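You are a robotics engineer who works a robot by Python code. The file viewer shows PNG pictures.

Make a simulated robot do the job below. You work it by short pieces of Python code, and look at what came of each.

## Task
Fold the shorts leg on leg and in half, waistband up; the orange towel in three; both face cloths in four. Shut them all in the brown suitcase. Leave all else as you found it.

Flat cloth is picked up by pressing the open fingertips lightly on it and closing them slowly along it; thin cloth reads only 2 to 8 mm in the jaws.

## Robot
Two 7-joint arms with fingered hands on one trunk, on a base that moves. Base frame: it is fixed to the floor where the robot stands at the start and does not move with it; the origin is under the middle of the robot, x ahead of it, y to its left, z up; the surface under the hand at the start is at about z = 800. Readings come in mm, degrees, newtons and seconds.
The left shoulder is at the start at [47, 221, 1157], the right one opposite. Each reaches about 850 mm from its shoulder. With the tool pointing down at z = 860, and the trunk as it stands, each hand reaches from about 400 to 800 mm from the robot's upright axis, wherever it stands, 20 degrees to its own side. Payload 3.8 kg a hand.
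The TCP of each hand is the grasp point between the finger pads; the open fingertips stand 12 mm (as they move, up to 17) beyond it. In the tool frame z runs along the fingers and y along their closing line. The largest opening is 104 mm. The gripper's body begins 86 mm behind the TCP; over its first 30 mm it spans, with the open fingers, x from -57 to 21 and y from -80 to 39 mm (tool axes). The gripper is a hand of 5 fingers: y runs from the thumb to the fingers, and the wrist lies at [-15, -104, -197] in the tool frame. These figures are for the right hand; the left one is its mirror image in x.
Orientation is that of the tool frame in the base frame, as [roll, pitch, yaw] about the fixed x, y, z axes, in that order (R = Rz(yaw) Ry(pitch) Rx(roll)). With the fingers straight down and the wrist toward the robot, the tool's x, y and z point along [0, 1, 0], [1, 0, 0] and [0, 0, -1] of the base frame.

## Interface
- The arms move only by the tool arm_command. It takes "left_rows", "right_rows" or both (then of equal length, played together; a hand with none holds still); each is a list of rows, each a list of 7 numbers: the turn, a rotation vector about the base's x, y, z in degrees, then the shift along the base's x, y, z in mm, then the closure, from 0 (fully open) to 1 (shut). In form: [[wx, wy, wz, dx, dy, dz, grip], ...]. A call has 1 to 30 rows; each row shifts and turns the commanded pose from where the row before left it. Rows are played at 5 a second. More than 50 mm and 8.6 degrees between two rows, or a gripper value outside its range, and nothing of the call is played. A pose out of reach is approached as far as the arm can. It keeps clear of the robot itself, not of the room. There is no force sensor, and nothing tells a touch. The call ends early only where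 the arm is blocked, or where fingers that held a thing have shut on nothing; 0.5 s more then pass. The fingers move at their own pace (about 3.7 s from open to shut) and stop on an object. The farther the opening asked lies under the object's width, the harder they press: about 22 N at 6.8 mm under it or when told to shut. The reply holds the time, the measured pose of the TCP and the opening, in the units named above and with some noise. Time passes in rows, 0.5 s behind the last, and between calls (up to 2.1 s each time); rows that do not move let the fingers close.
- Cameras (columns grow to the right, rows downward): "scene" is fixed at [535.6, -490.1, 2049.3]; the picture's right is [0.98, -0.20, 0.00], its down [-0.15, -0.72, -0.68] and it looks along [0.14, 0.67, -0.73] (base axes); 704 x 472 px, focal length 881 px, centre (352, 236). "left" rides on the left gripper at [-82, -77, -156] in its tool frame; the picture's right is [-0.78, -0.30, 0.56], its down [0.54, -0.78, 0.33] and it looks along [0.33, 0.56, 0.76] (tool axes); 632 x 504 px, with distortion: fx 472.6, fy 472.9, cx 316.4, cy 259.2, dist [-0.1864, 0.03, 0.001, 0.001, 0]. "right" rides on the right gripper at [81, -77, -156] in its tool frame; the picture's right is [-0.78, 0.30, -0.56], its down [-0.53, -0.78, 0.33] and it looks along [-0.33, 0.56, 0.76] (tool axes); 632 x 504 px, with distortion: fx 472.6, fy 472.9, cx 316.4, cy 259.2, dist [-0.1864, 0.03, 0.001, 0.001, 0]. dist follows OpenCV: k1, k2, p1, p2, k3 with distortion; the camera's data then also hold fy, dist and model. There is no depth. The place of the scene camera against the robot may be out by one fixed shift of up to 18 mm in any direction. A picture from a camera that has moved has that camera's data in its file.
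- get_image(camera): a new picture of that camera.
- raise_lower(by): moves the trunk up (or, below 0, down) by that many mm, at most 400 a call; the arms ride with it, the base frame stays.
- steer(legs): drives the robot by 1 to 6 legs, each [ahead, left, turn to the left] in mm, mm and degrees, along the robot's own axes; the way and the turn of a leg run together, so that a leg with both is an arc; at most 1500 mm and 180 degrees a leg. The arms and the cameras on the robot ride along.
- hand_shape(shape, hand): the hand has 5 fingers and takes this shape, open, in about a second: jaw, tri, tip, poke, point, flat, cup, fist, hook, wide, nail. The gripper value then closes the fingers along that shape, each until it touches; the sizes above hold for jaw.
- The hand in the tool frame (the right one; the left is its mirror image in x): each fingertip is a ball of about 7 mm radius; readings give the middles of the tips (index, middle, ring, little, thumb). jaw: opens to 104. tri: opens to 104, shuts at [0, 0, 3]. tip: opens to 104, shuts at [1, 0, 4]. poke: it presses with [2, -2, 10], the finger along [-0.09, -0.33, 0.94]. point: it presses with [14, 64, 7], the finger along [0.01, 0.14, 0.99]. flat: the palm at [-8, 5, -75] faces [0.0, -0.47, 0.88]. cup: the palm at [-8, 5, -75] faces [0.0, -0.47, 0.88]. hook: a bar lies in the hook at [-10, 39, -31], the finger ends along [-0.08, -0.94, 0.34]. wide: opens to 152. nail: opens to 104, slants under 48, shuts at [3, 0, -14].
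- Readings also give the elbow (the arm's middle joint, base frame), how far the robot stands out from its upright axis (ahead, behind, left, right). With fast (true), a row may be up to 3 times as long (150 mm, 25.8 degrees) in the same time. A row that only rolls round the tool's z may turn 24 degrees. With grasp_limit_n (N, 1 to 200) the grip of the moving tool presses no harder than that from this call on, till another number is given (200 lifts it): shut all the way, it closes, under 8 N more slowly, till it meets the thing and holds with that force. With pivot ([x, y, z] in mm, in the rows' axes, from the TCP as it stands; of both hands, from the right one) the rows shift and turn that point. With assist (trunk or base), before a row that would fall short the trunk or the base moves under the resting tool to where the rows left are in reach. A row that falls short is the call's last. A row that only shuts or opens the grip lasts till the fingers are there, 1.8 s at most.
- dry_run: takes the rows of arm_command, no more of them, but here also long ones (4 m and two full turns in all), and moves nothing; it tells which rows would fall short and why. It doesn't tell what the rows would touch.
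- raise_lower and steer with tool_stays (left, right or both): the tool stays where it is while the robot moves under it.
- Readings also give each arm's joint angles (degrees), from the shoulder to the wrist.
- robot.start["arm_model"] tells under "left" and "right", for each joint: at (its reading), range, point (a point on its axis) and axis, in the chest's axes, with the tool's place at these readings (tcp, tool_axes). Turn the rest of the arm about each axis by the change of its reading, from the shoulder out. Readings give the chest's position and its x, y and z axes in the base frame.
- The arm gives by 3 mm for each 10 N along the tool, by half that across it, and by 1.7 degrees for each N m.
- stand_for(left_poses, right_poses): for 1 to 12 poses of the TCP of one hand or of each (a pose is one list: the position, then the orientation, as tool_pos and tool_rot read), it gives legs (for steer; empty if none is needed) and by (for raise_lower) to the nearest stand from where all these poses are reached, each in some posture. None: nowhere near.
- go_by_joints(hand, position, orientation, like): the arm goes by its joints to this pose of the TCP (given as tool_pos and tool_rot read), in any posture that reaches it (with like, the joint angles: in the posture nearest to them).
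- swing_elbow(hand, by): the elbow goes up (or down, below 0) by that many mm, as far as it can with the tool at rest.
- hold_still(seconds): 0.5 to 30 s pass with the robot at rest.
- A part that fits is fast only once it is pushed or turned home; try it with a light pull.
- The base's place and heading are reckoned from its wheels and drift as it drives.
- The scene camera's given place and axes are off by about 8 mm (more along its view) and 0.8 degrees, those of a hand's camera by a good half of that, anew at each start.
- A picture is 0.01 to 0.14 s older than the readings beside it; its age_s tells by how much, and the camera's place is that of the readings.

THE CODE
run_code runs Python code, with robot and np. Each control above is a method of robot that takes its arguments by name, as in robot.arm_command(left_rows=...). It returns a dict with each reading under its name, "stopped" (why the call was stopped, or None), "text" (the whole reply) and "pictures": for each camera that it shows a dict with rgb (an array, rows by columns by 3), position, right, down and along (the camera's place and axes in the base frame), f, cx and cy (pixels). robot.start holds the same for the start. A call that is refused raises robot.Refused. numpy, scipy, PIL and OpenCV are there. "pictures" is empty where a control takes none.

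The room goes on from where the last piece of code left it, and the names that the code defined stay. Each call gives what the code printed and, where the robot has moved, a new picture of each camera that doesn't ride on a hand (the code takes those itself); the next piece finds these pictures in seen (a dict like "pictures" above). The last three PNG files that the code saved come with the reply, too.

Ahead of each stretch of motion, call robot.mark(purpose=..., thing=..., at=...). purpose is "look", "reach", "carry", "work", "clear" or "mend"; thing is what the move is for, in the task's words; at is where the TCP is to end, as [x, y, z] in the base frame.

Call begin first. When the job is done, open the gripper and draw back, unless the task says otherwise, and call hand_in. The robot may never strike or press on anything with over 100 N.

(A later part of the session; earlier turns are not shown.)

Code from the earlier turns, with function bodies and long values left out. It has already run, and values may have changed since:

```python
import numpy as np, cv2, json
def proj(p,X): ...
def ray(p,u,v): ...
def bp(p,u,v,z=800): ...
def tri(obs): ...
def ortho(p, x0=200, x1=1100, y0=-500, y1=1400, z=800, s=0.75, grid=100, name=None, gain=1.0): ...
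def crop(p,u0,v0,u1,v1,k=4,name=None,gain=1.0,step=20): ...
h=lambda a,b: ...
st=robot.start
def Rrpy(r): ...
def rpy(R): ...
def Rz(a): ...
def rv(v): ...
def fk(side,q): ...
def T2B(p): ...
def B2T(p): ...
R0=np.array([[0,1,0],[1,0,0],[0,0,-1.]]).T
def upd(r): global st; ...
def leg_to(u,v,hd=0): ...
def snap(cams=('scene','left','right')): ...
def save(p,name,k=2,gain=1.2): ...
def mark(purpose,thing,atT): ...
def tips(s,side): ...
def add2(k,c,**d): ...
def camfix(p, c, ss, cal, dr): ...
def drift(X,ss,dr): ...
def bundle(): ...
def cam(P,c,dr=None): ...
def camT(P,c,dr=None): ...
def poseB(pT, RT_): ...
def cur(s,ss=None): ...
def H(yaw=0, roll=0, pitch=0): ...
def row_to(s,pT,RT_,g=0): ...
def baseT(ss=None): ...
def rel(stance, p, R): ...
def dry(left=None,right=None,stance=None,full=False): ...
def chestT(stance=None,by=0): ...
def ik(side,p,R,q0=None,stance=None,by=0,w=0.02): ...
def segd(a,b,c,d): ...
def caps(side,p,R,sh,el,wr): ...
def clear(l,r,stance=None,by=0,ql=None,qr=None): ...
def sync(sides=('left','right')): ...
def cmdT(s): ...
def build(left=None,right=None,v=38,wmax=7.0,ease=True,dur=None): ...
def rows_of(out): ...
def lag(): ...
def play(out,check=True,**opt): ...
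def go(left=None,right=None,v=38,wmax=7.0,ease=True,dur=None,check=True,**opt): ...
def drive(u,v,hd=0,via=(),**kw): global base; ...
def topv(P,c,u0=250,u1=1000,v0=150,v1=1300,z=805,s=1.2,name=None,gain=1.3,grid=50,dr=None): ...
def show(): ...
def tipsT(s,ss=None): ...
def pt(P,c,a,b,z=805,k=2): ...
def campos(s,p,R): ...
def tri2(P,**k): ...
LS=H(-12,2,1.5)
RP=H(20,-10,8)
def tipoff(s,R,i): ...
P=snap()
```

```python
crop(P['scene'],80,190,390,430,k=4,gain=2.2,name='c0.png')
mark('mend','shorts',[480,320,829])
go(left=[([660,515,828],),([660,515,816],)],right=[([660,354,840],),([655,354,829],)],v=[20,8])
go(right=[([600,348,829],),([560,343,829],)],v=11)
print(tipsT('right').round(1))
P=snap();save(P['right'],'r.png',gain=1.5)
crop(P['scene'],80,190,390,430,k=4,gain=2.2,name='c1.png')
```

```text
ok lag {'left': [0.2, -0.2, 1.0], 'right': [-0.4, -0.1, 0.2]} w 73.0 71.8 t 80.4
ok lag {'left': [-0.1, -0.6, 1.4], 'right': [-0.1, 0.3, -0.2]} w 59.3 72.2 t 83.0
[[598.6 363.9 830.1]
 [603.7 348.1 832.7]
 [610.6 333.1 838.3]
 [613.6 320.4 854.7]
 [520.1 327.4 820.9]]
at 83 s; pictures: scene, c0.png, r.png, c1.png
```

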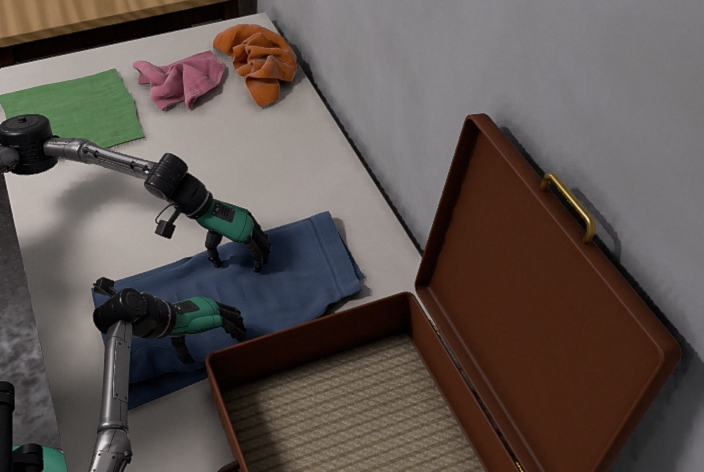

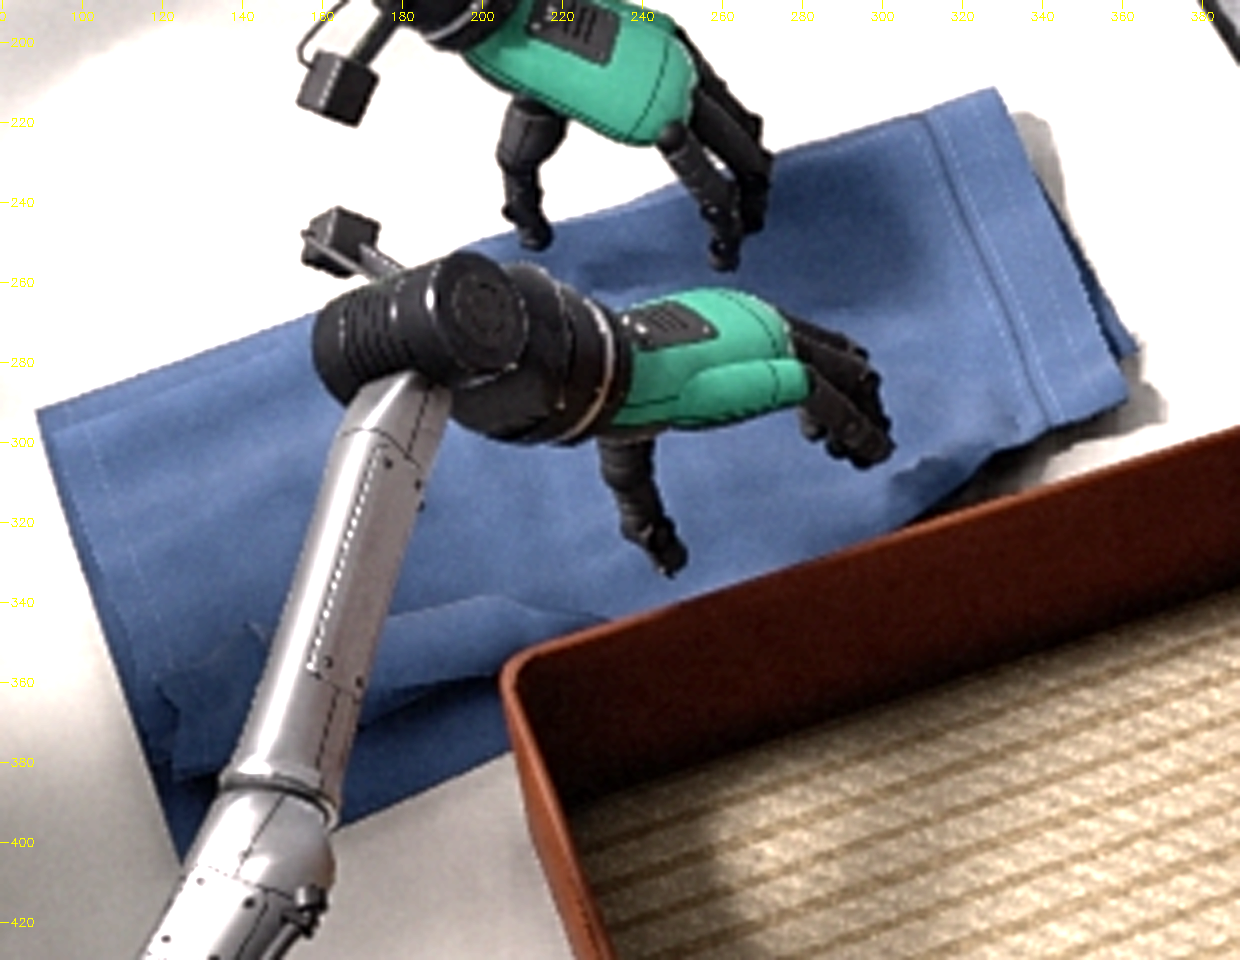

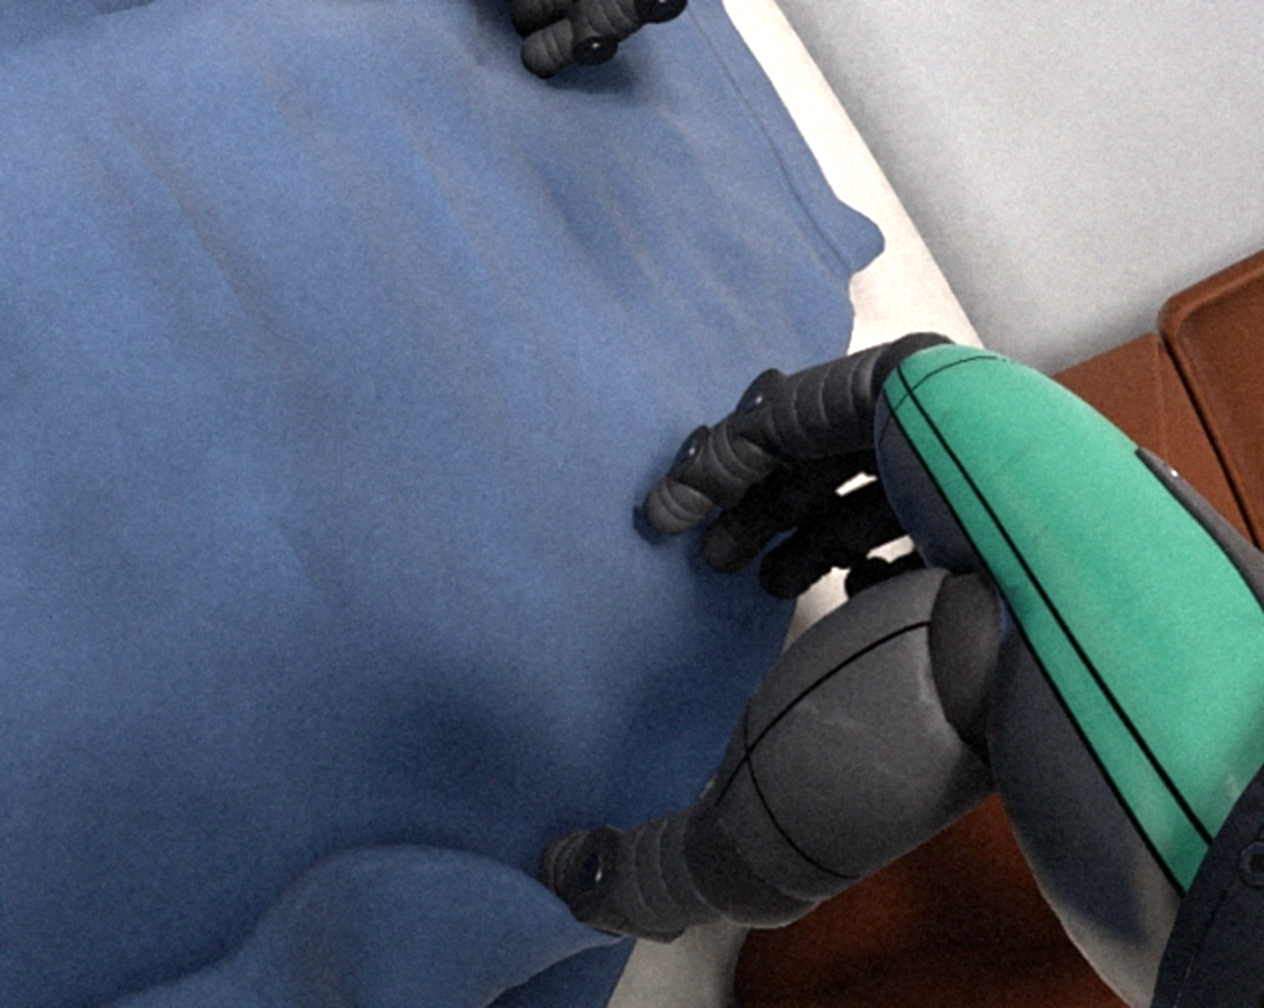

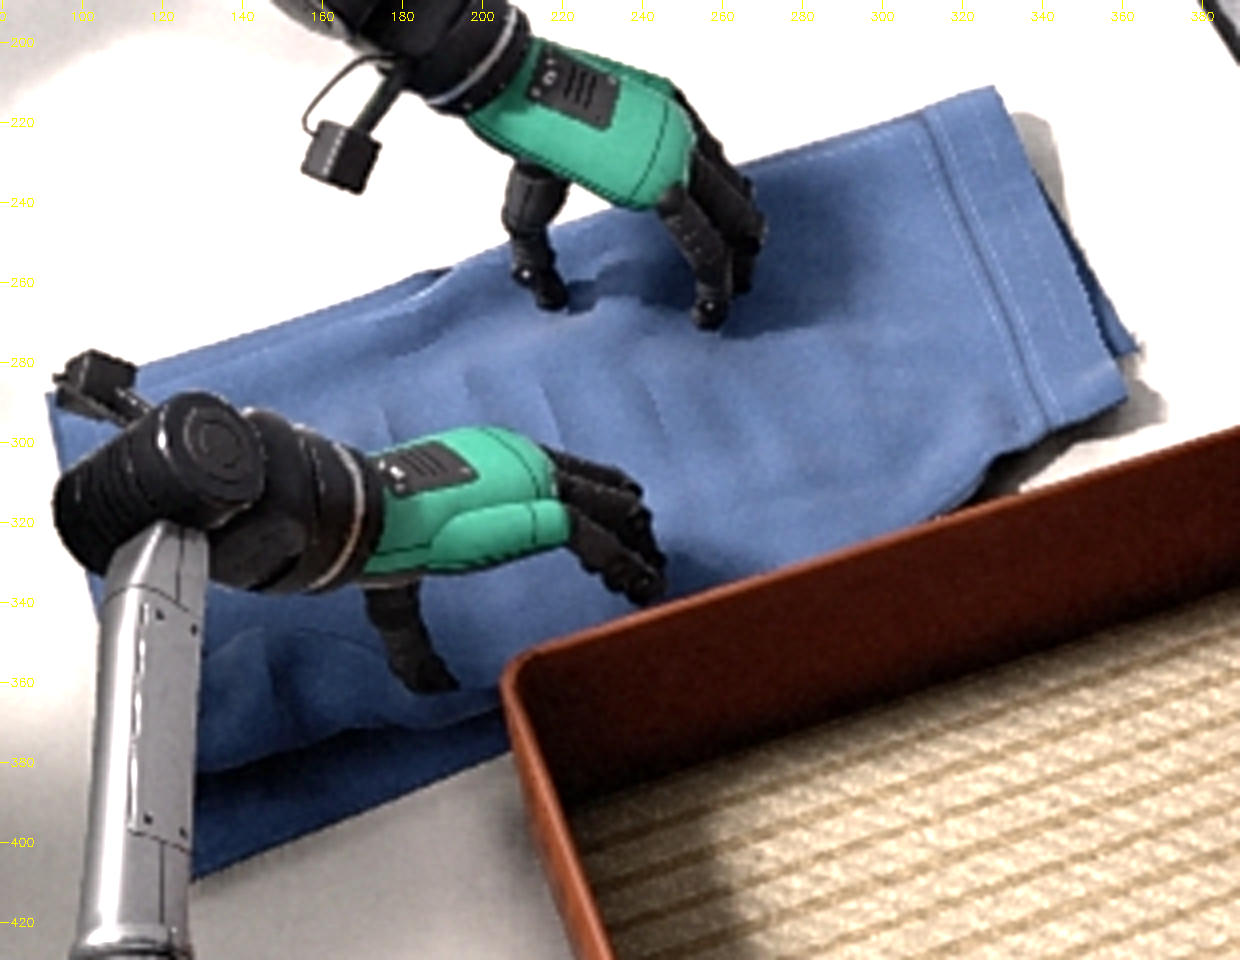

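```python
go(right=[([505,330,829],),([450,310,829],)],v=10)
P=snap(('right',));save(P['right'],'r0.png',gain=1.5)
go(right=[([415,292,829],),([410,290,880],),([440,280,960],H(15,0,3))],v=[10,25,35])
P=snap();save(P['right'],'r.png',gain=1.5)
crop(P['scene'],80,190,390,430,k=4,gain=2.0,name='c1.png')
```

```text
NOT PLAYED: right hand would fall short: row 13 (row 13: joint 4 at its end (1 is at the shoulder); short by 3.0 mm and 0.0 degrees; the last pose is in reach with the trunk moved by 50.0 mm; with assist the robot looks for a place from which the rows are in reach)
FAIL lag {'left': [-0.1, -0.6, 1.4], 'right': [-0.1, 0.3, -0.2]} w 59.3 72.2 t 83.0
NOT PLAYED: right hand would fall short: row 10, 11, 12, 13, 14, 15, 16 (row 10: joint 4 at its end (1 is at the shoulder); short by 7.0 mm and 0.0 degrees; another posture of the arm reaches the last pose; with assist the robot looks for a place from which the rows are in reach)
FAIL lag {'left': [-0.1, -0.6, 1.4], 'right': [-0.1, 0.3, -0.2]} w 59.3 72.2 t 83.0
at 83 s; pictures: scene, r0.png, r.png, c1.png
```

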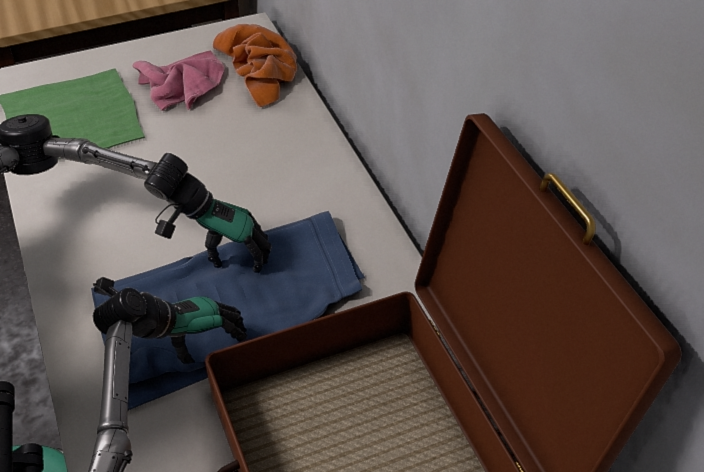

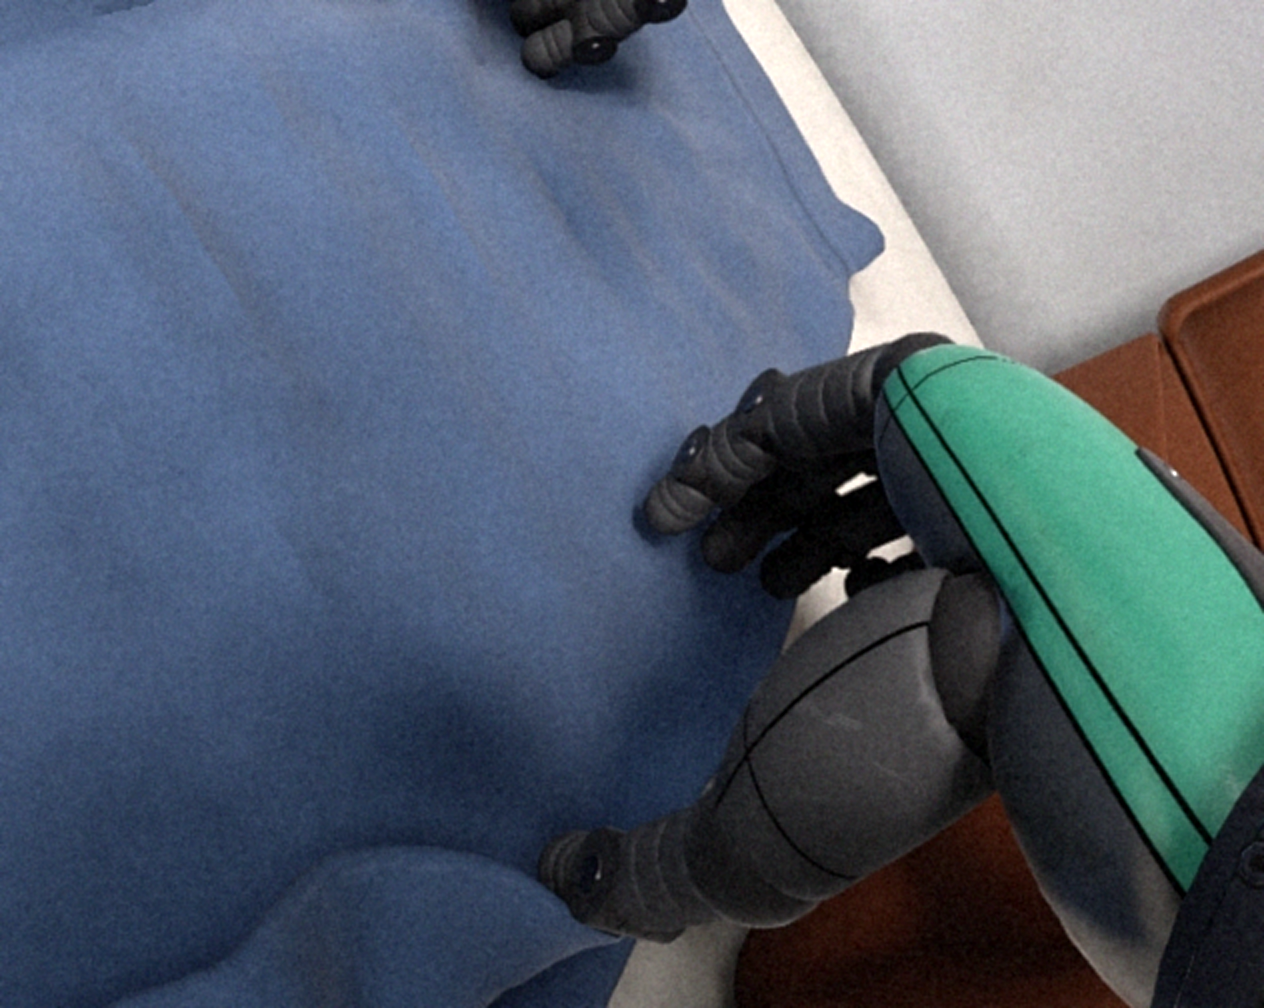

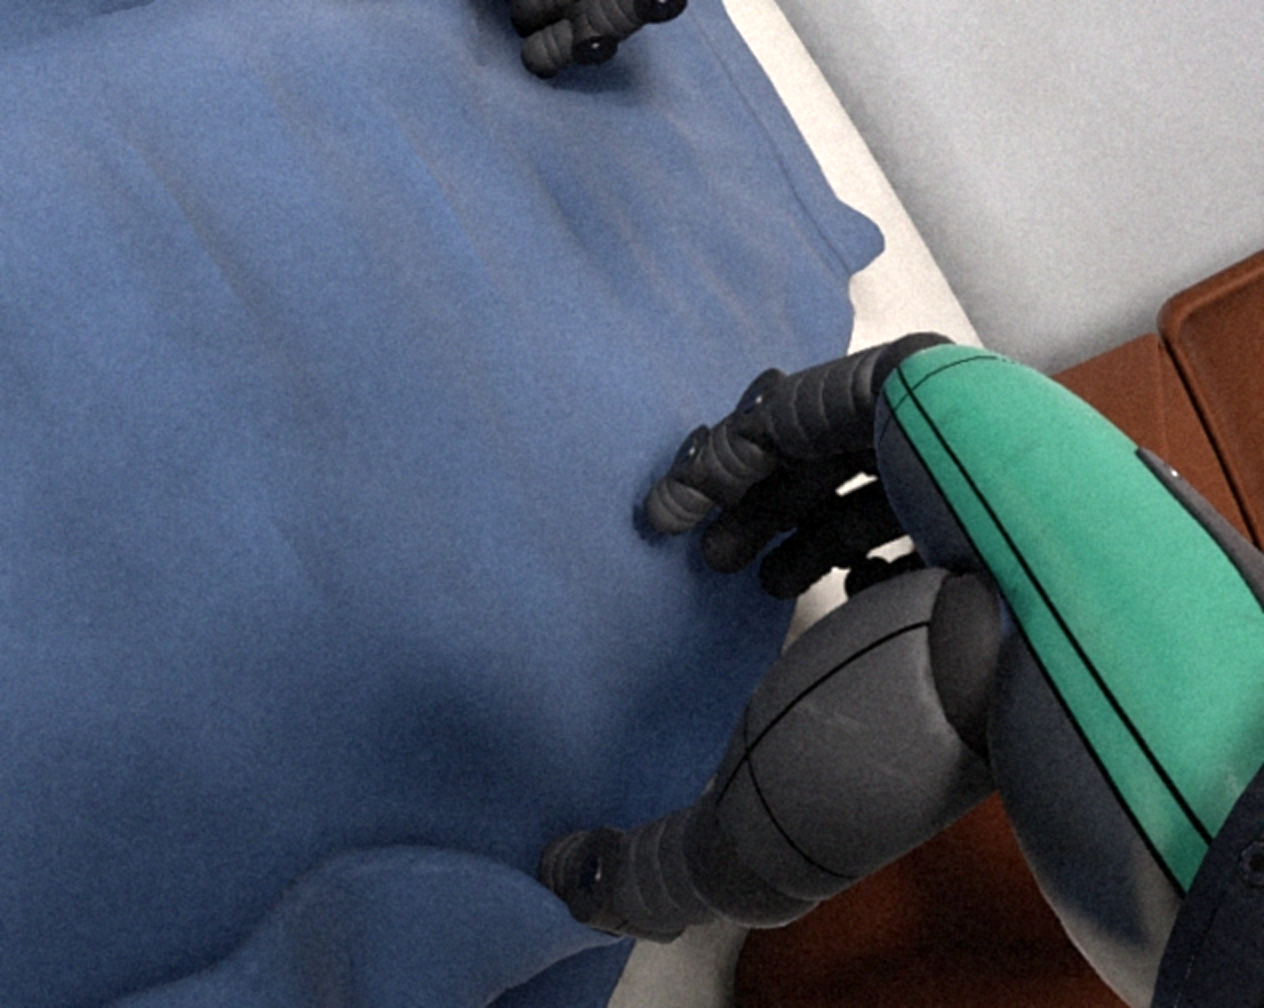

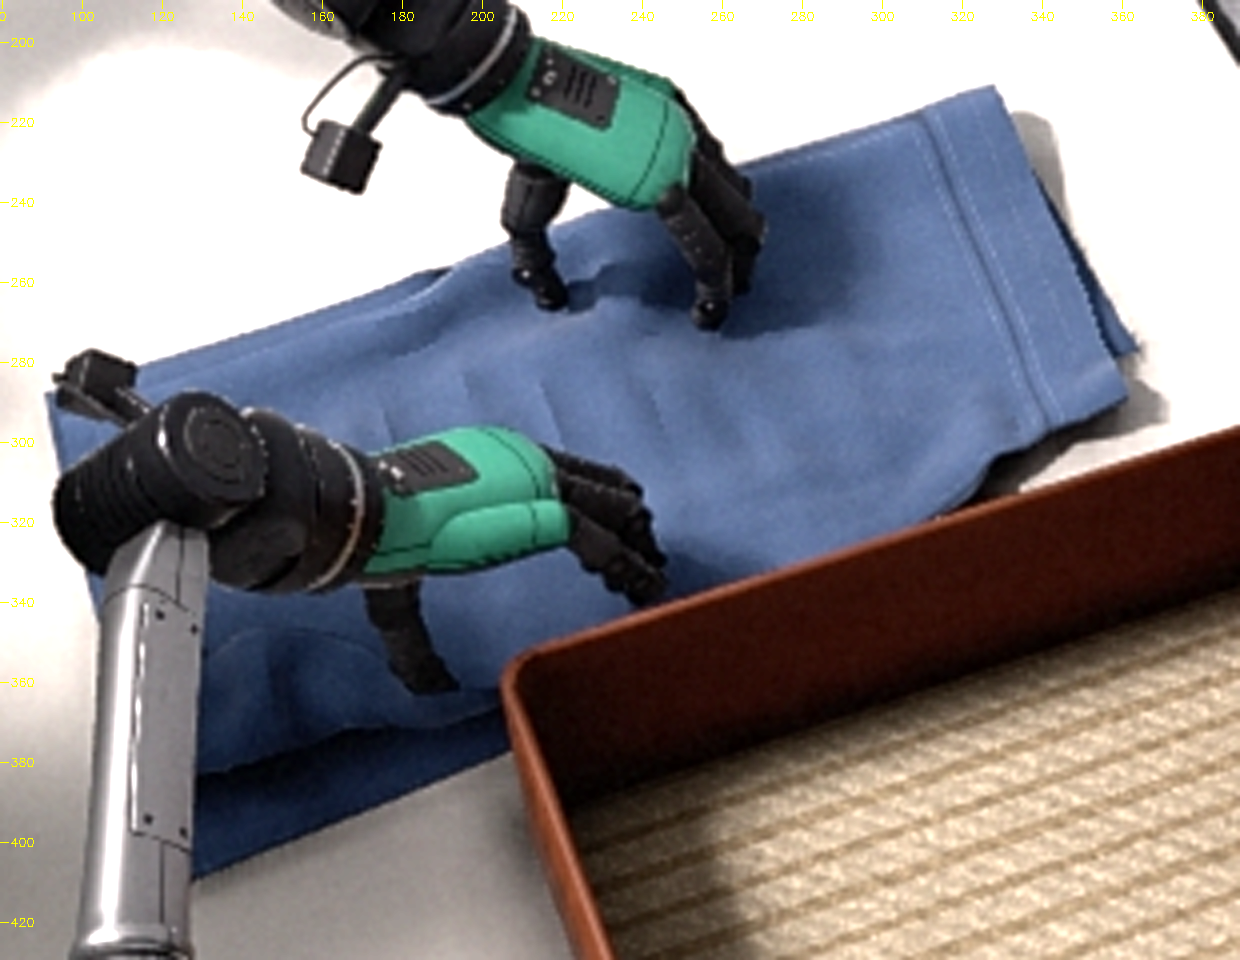

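```python
_go=go
def go(*a,**k):
    if not _go(*a,**k): raise RuntimeError('move not completed')
def thumb_at(p,R,g): 
    return (np.array(p,float)-R@[0,-(7+52*(1-g)),2.8],R,g)
R2=H(8,-24,5)
seq=[thumb_at([470,313,820],H(14,-17,6.5),0.18),thumb_at([420,298,820],R2,0.08),thumb_at([385,282,820],R2,0.05)]
print(dry(right=seq))
go(right=seq,v=10)
P=snap();save(P['right'],'r.png',gain=1.5)
crop(P['scene'],80,190,390,430,k=4,gain=2.0,name='c1.png')
```

```text
every row is in reach
ok lag {'left': [-0.1, -0.9, 1.3], 'right': [0.0, 0.5, 0.3]} w 54.7 97.7 t 87.3
at 87 s; pictures: scene, r.png, c1.png
```

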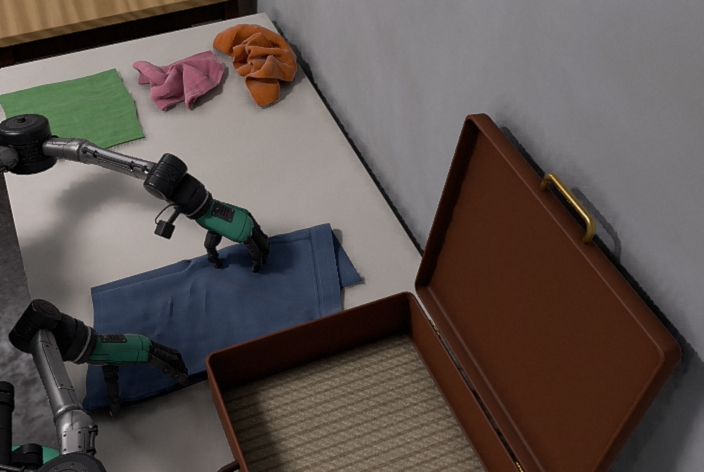

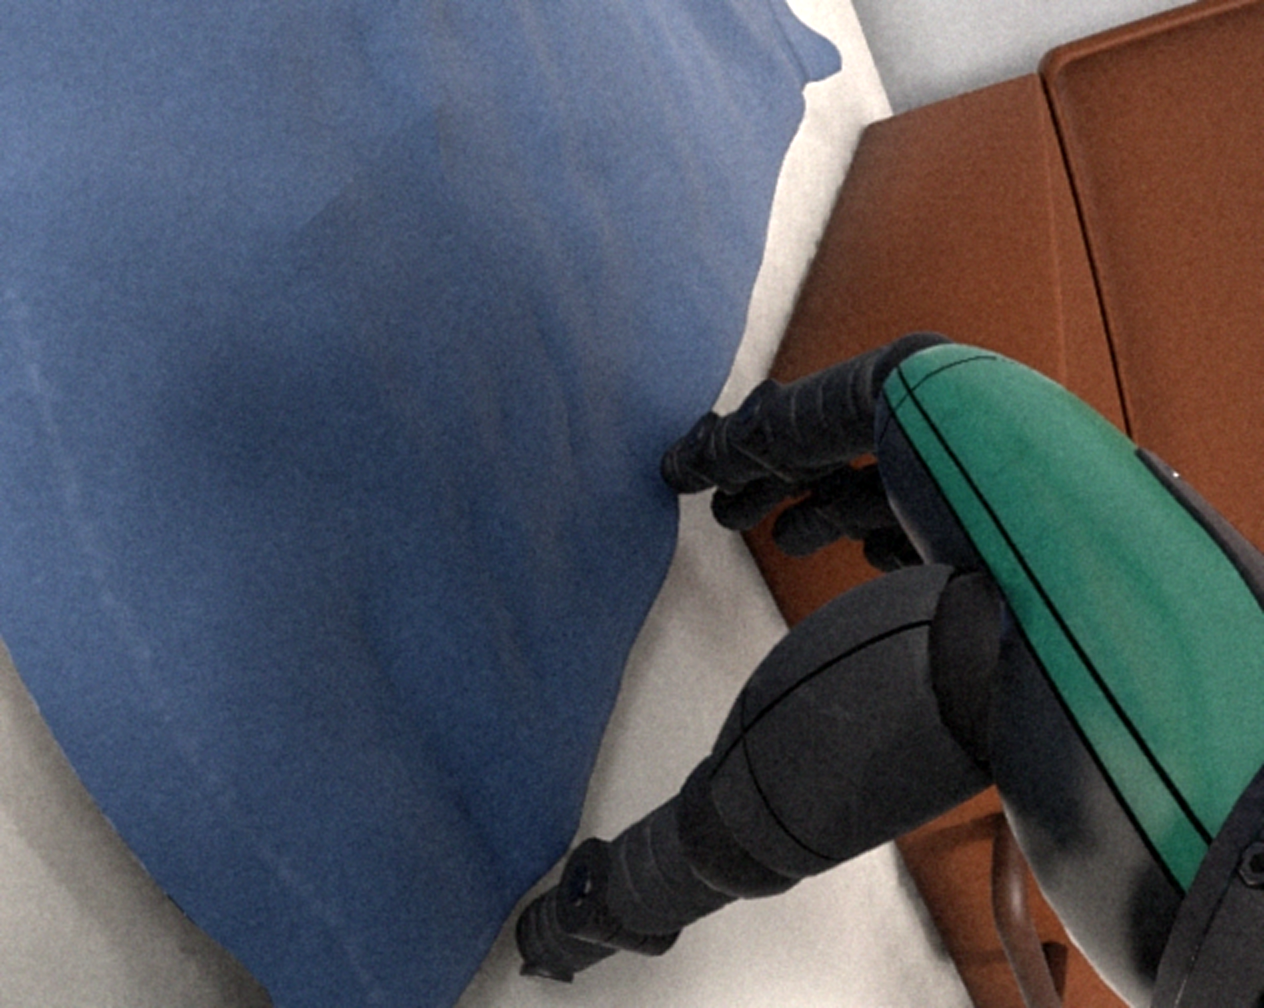

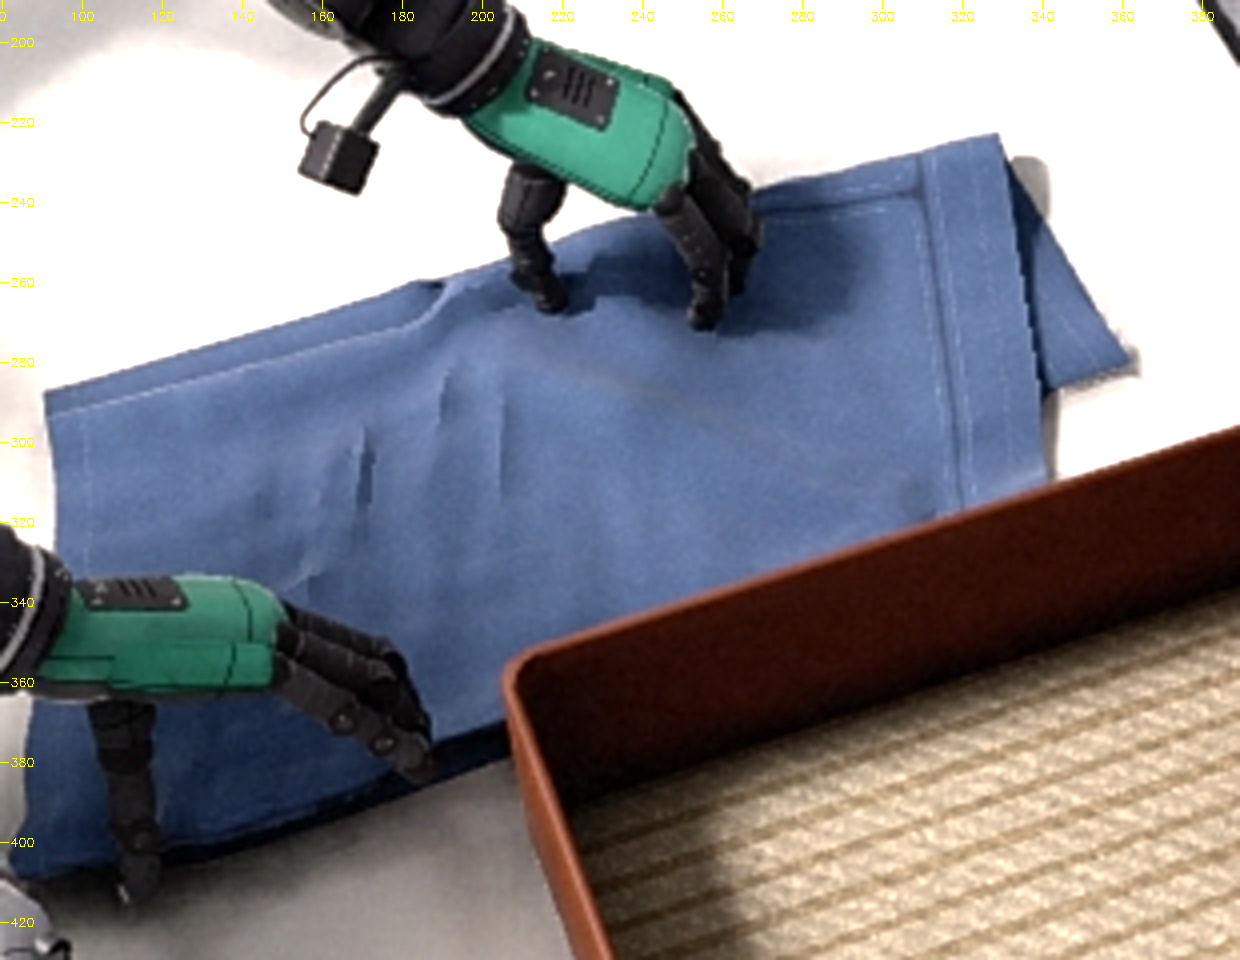

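```python
topv(P,'scene',u0=280,u1=950,v0=200,v1=700,z=810,s=1.6,name='o2.png',gain=1.9)
topv(P,'right',u0=280,u1=950,v0=200,v1=700,z=810,s=1.6,name='o1.png',gain=1.6)
save(P['left'],'l.png',gain=1.5);print(tipsT('right').round(),tipsT('left').round())
```

```text
[[495. 307. 825.]
 [497. 292. 832.]
 [499. 278. 843.]
 [496. 270. 865.]
 [384. 283. 820.]] [[687. 493. 814.]
 [694. 508. 814.]
 [698. 525. 818.]
 [707. 537. 830.]
 [627. 531. 813.]]
at 87 s; pictures: o2.png, o1.png, l.png
```

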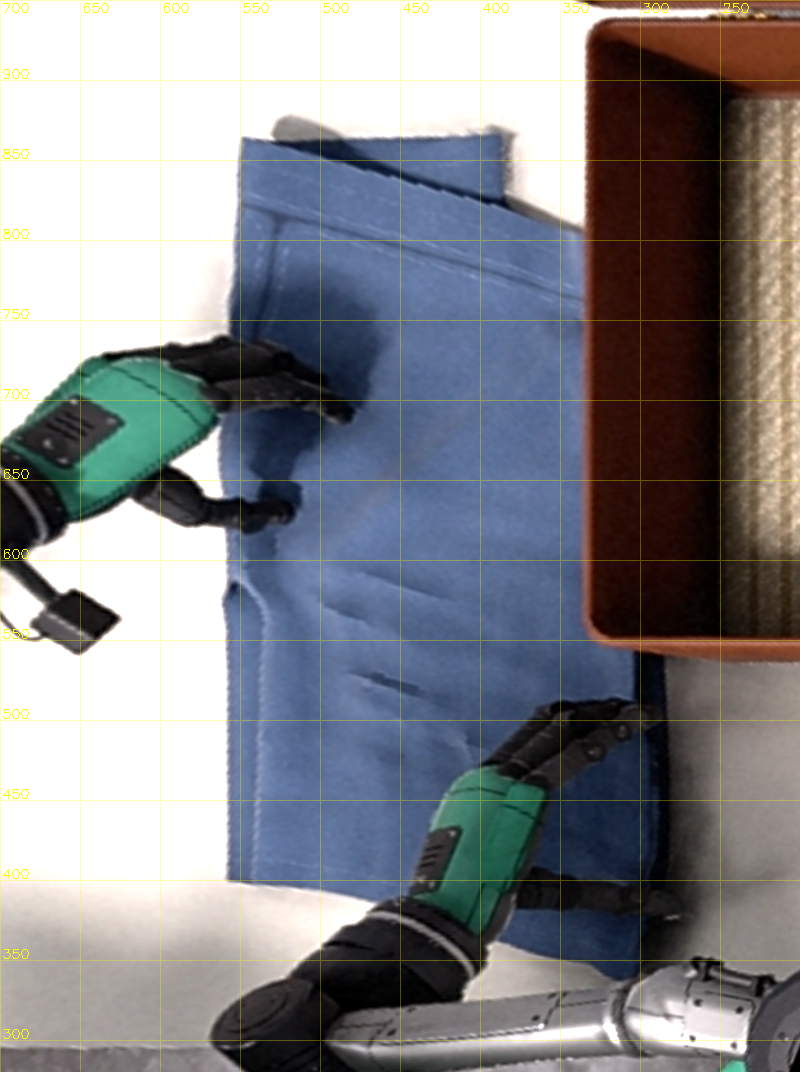

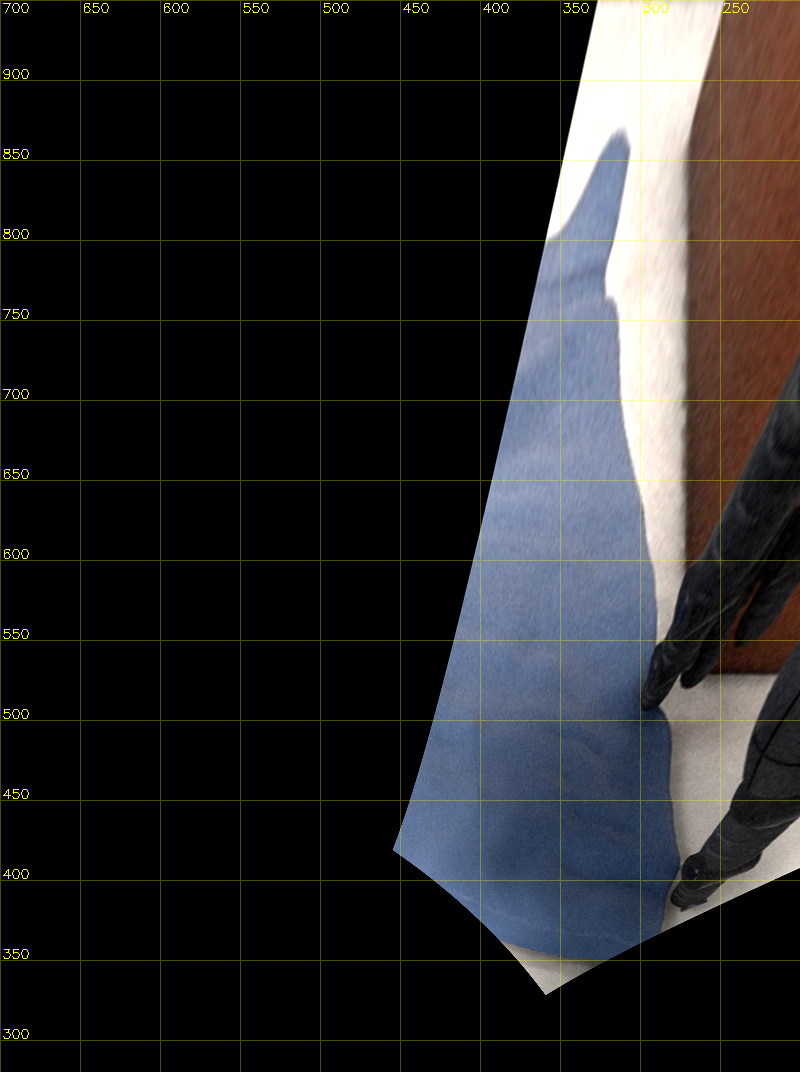

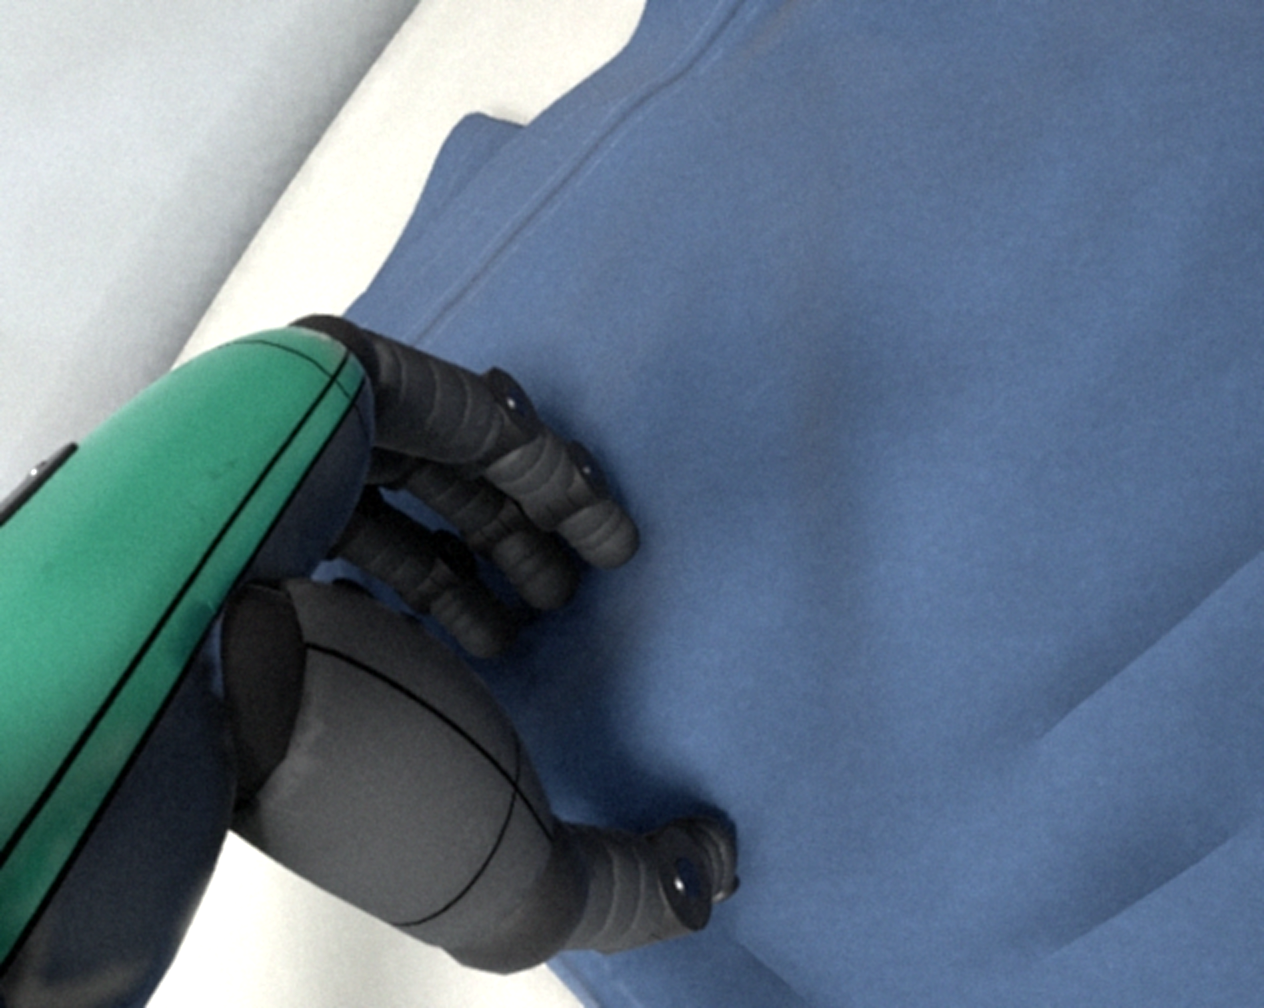

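```python
mark('mend','shorts',[860,365,825])
LP=H(-20,0,20)
go(left=[([662,515,850],None,0.4),thumb_at([740,400,875],H(-22,0,14),0.5),thumb_at([776,335,845],LP,0.5)],
   right=[([440,292,870],H(8,-18,4),0.05),([455,240,960],H(8,-5,2),0.05),([465,200,1000],H(8,0,1.5),0.05)],v=30)
P=snap();save(P['left'],'l.png',gain=1.5);save(P['right'],'r.png',gain=1.5)
topv(P,'right',u0=280,u1=950,v0=200,v1=700,z=810,s=1.6,name='o1.png',gain=1.6)
print(tipsT('left').round(1))
```

```text
ok lag {'left': [0.5, -0.6, 0.2], 'right': [0.4, 0.9, 0.8]} w 52.1 97.3 t 90.2
[[833.  306.6 866.2]
 [839.6 323.  866.6]
 [845.2 338.7 870.1]
 [847.3 354.3 883.3]
 [776.2 334.2 844.6]]
at 90 s; pictures: scene, l.png, r.png, o1.png
```

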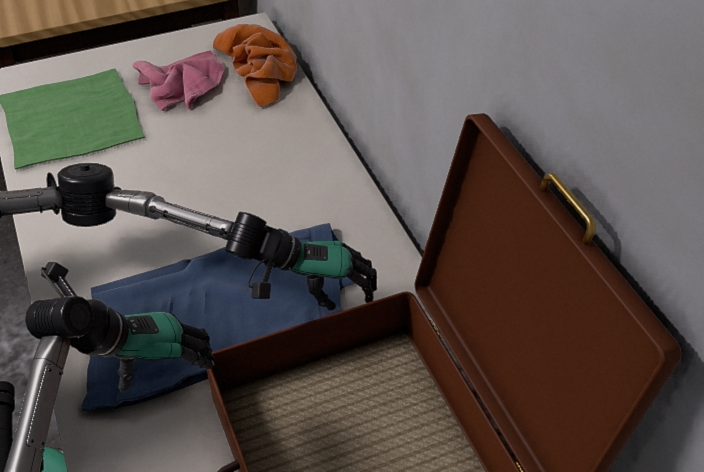

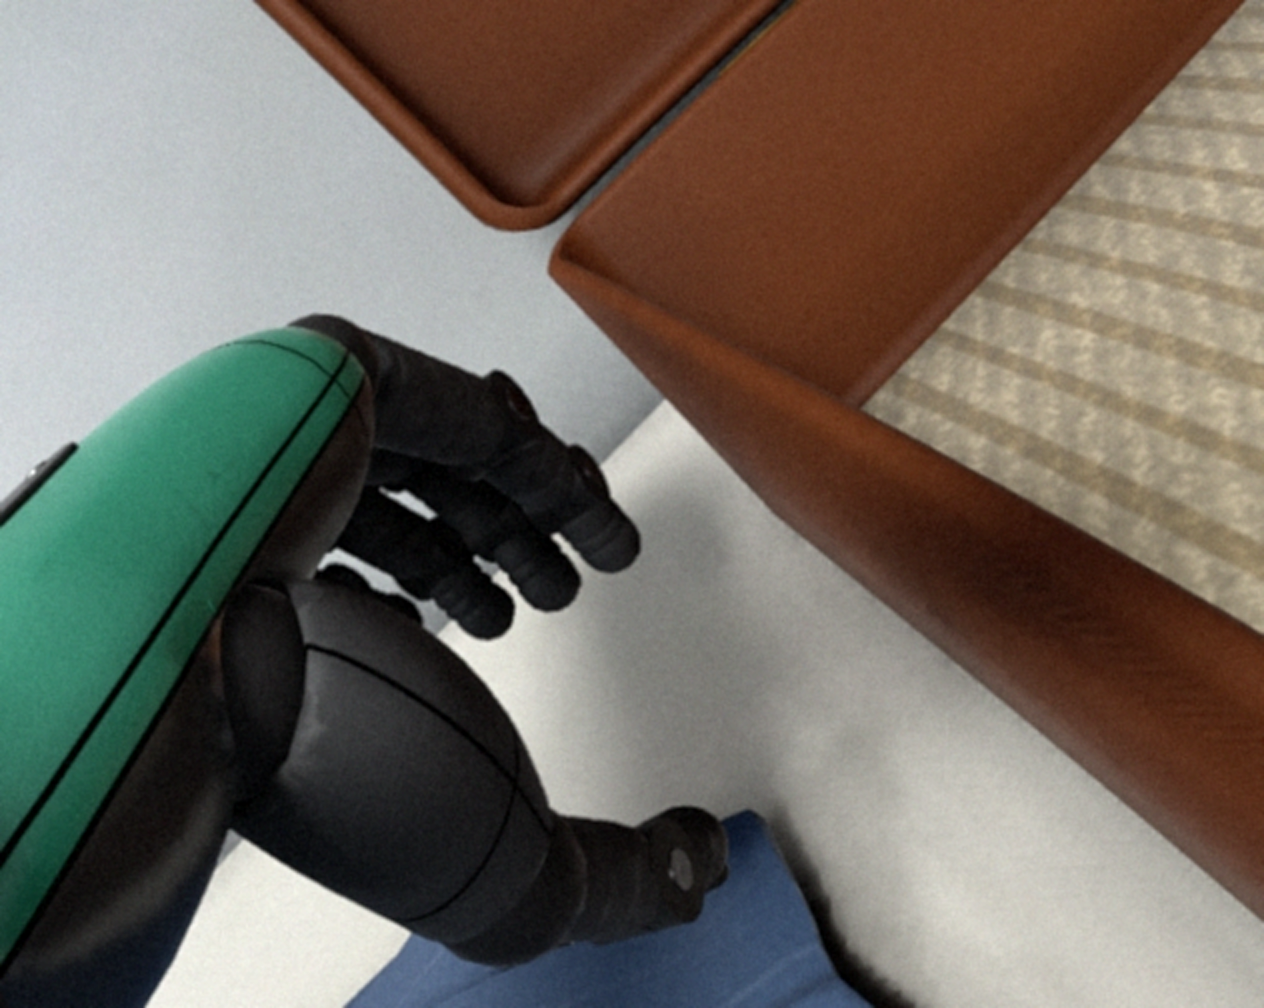

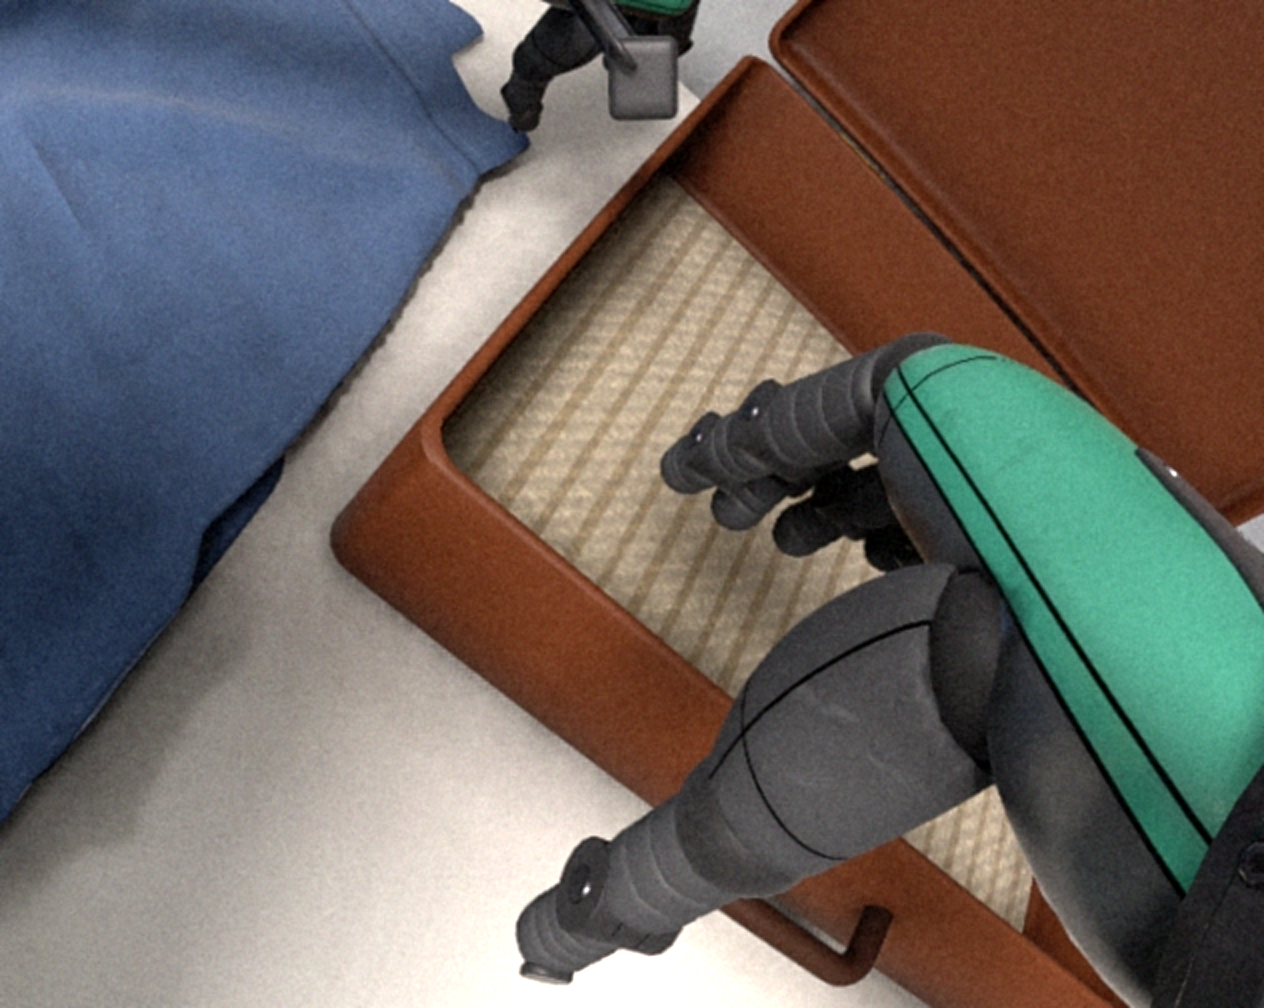

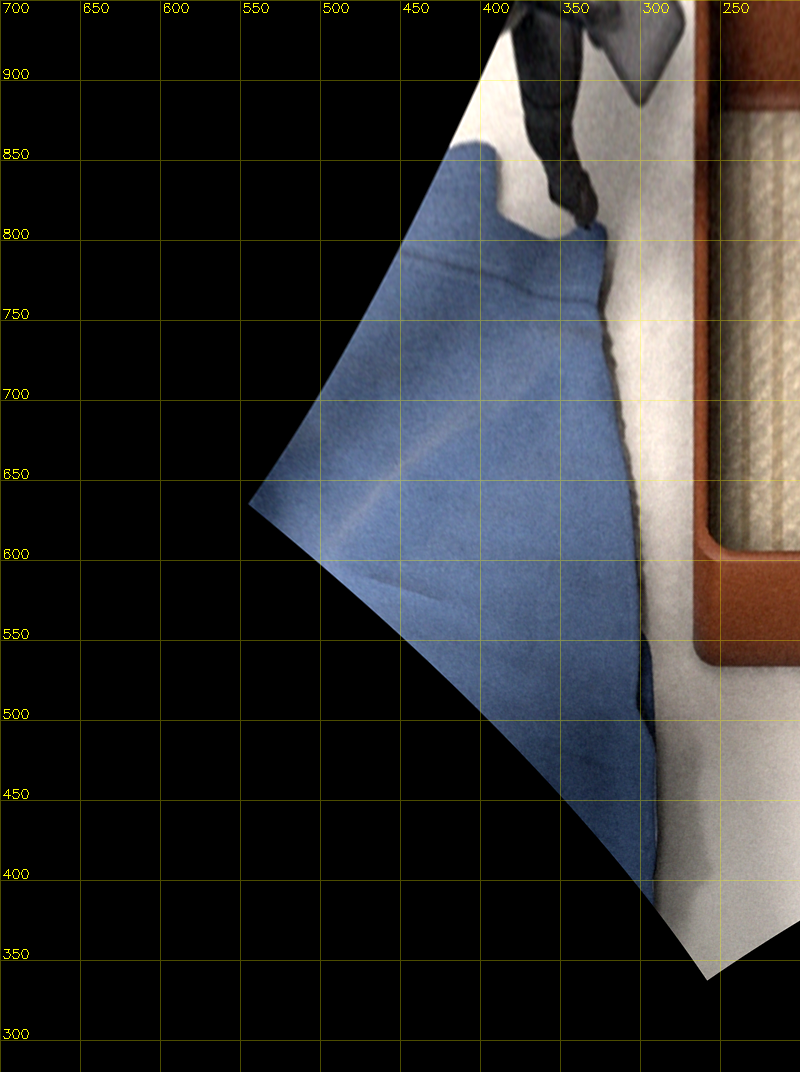

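```python
print(tri2(P,left=(757,812),right=(527,143)))
go(left=[thumb_at([777,337,818],LP,0.5),thumb_at([777,337,808.5],LP,0.5)],v=[16,7])
print(tipsT('left')[4].round(1))
go(left=[thumb_at([815,351,808.5],LP,0.5),thumb_at([843,372,808.5],H(-16,0,22),0.5)],v=9)
print(tipsT('left')[4].round(1))
P=snap();save(P['right'],'r.png',gain=1.5)
topv(P,'right',u0=280,u1=950,v0=200,v1=700,z=810,s=1.6,name='o1.png',gain=1.6)
topv(P,'scene',u0=280,u1=950,v0=200,v1=700,z=810,s=1.6,name='o2.png',gain=1.9)
```

```text
(array([799.8, 323.5, 815.9]), [array([ 3.1, -1.2]), array([-0.6, -1.2])])
ok lag {'left': [-0.2, -1.0, 2.4], 'right': [0.1, 0.4, 0.4]} w 51.7 97.3 t 91.8
[777.3 336.3 810.8]
ok lag {'left': [-0.2, -0.8, 1.7], 'right': [0.2, 0.2, 0.3]} w 52.1 97.3 t 94.2
[842.  371.1 810. ]
at 94 s; pictures: scene, r.png, o1.png, o2.png
```

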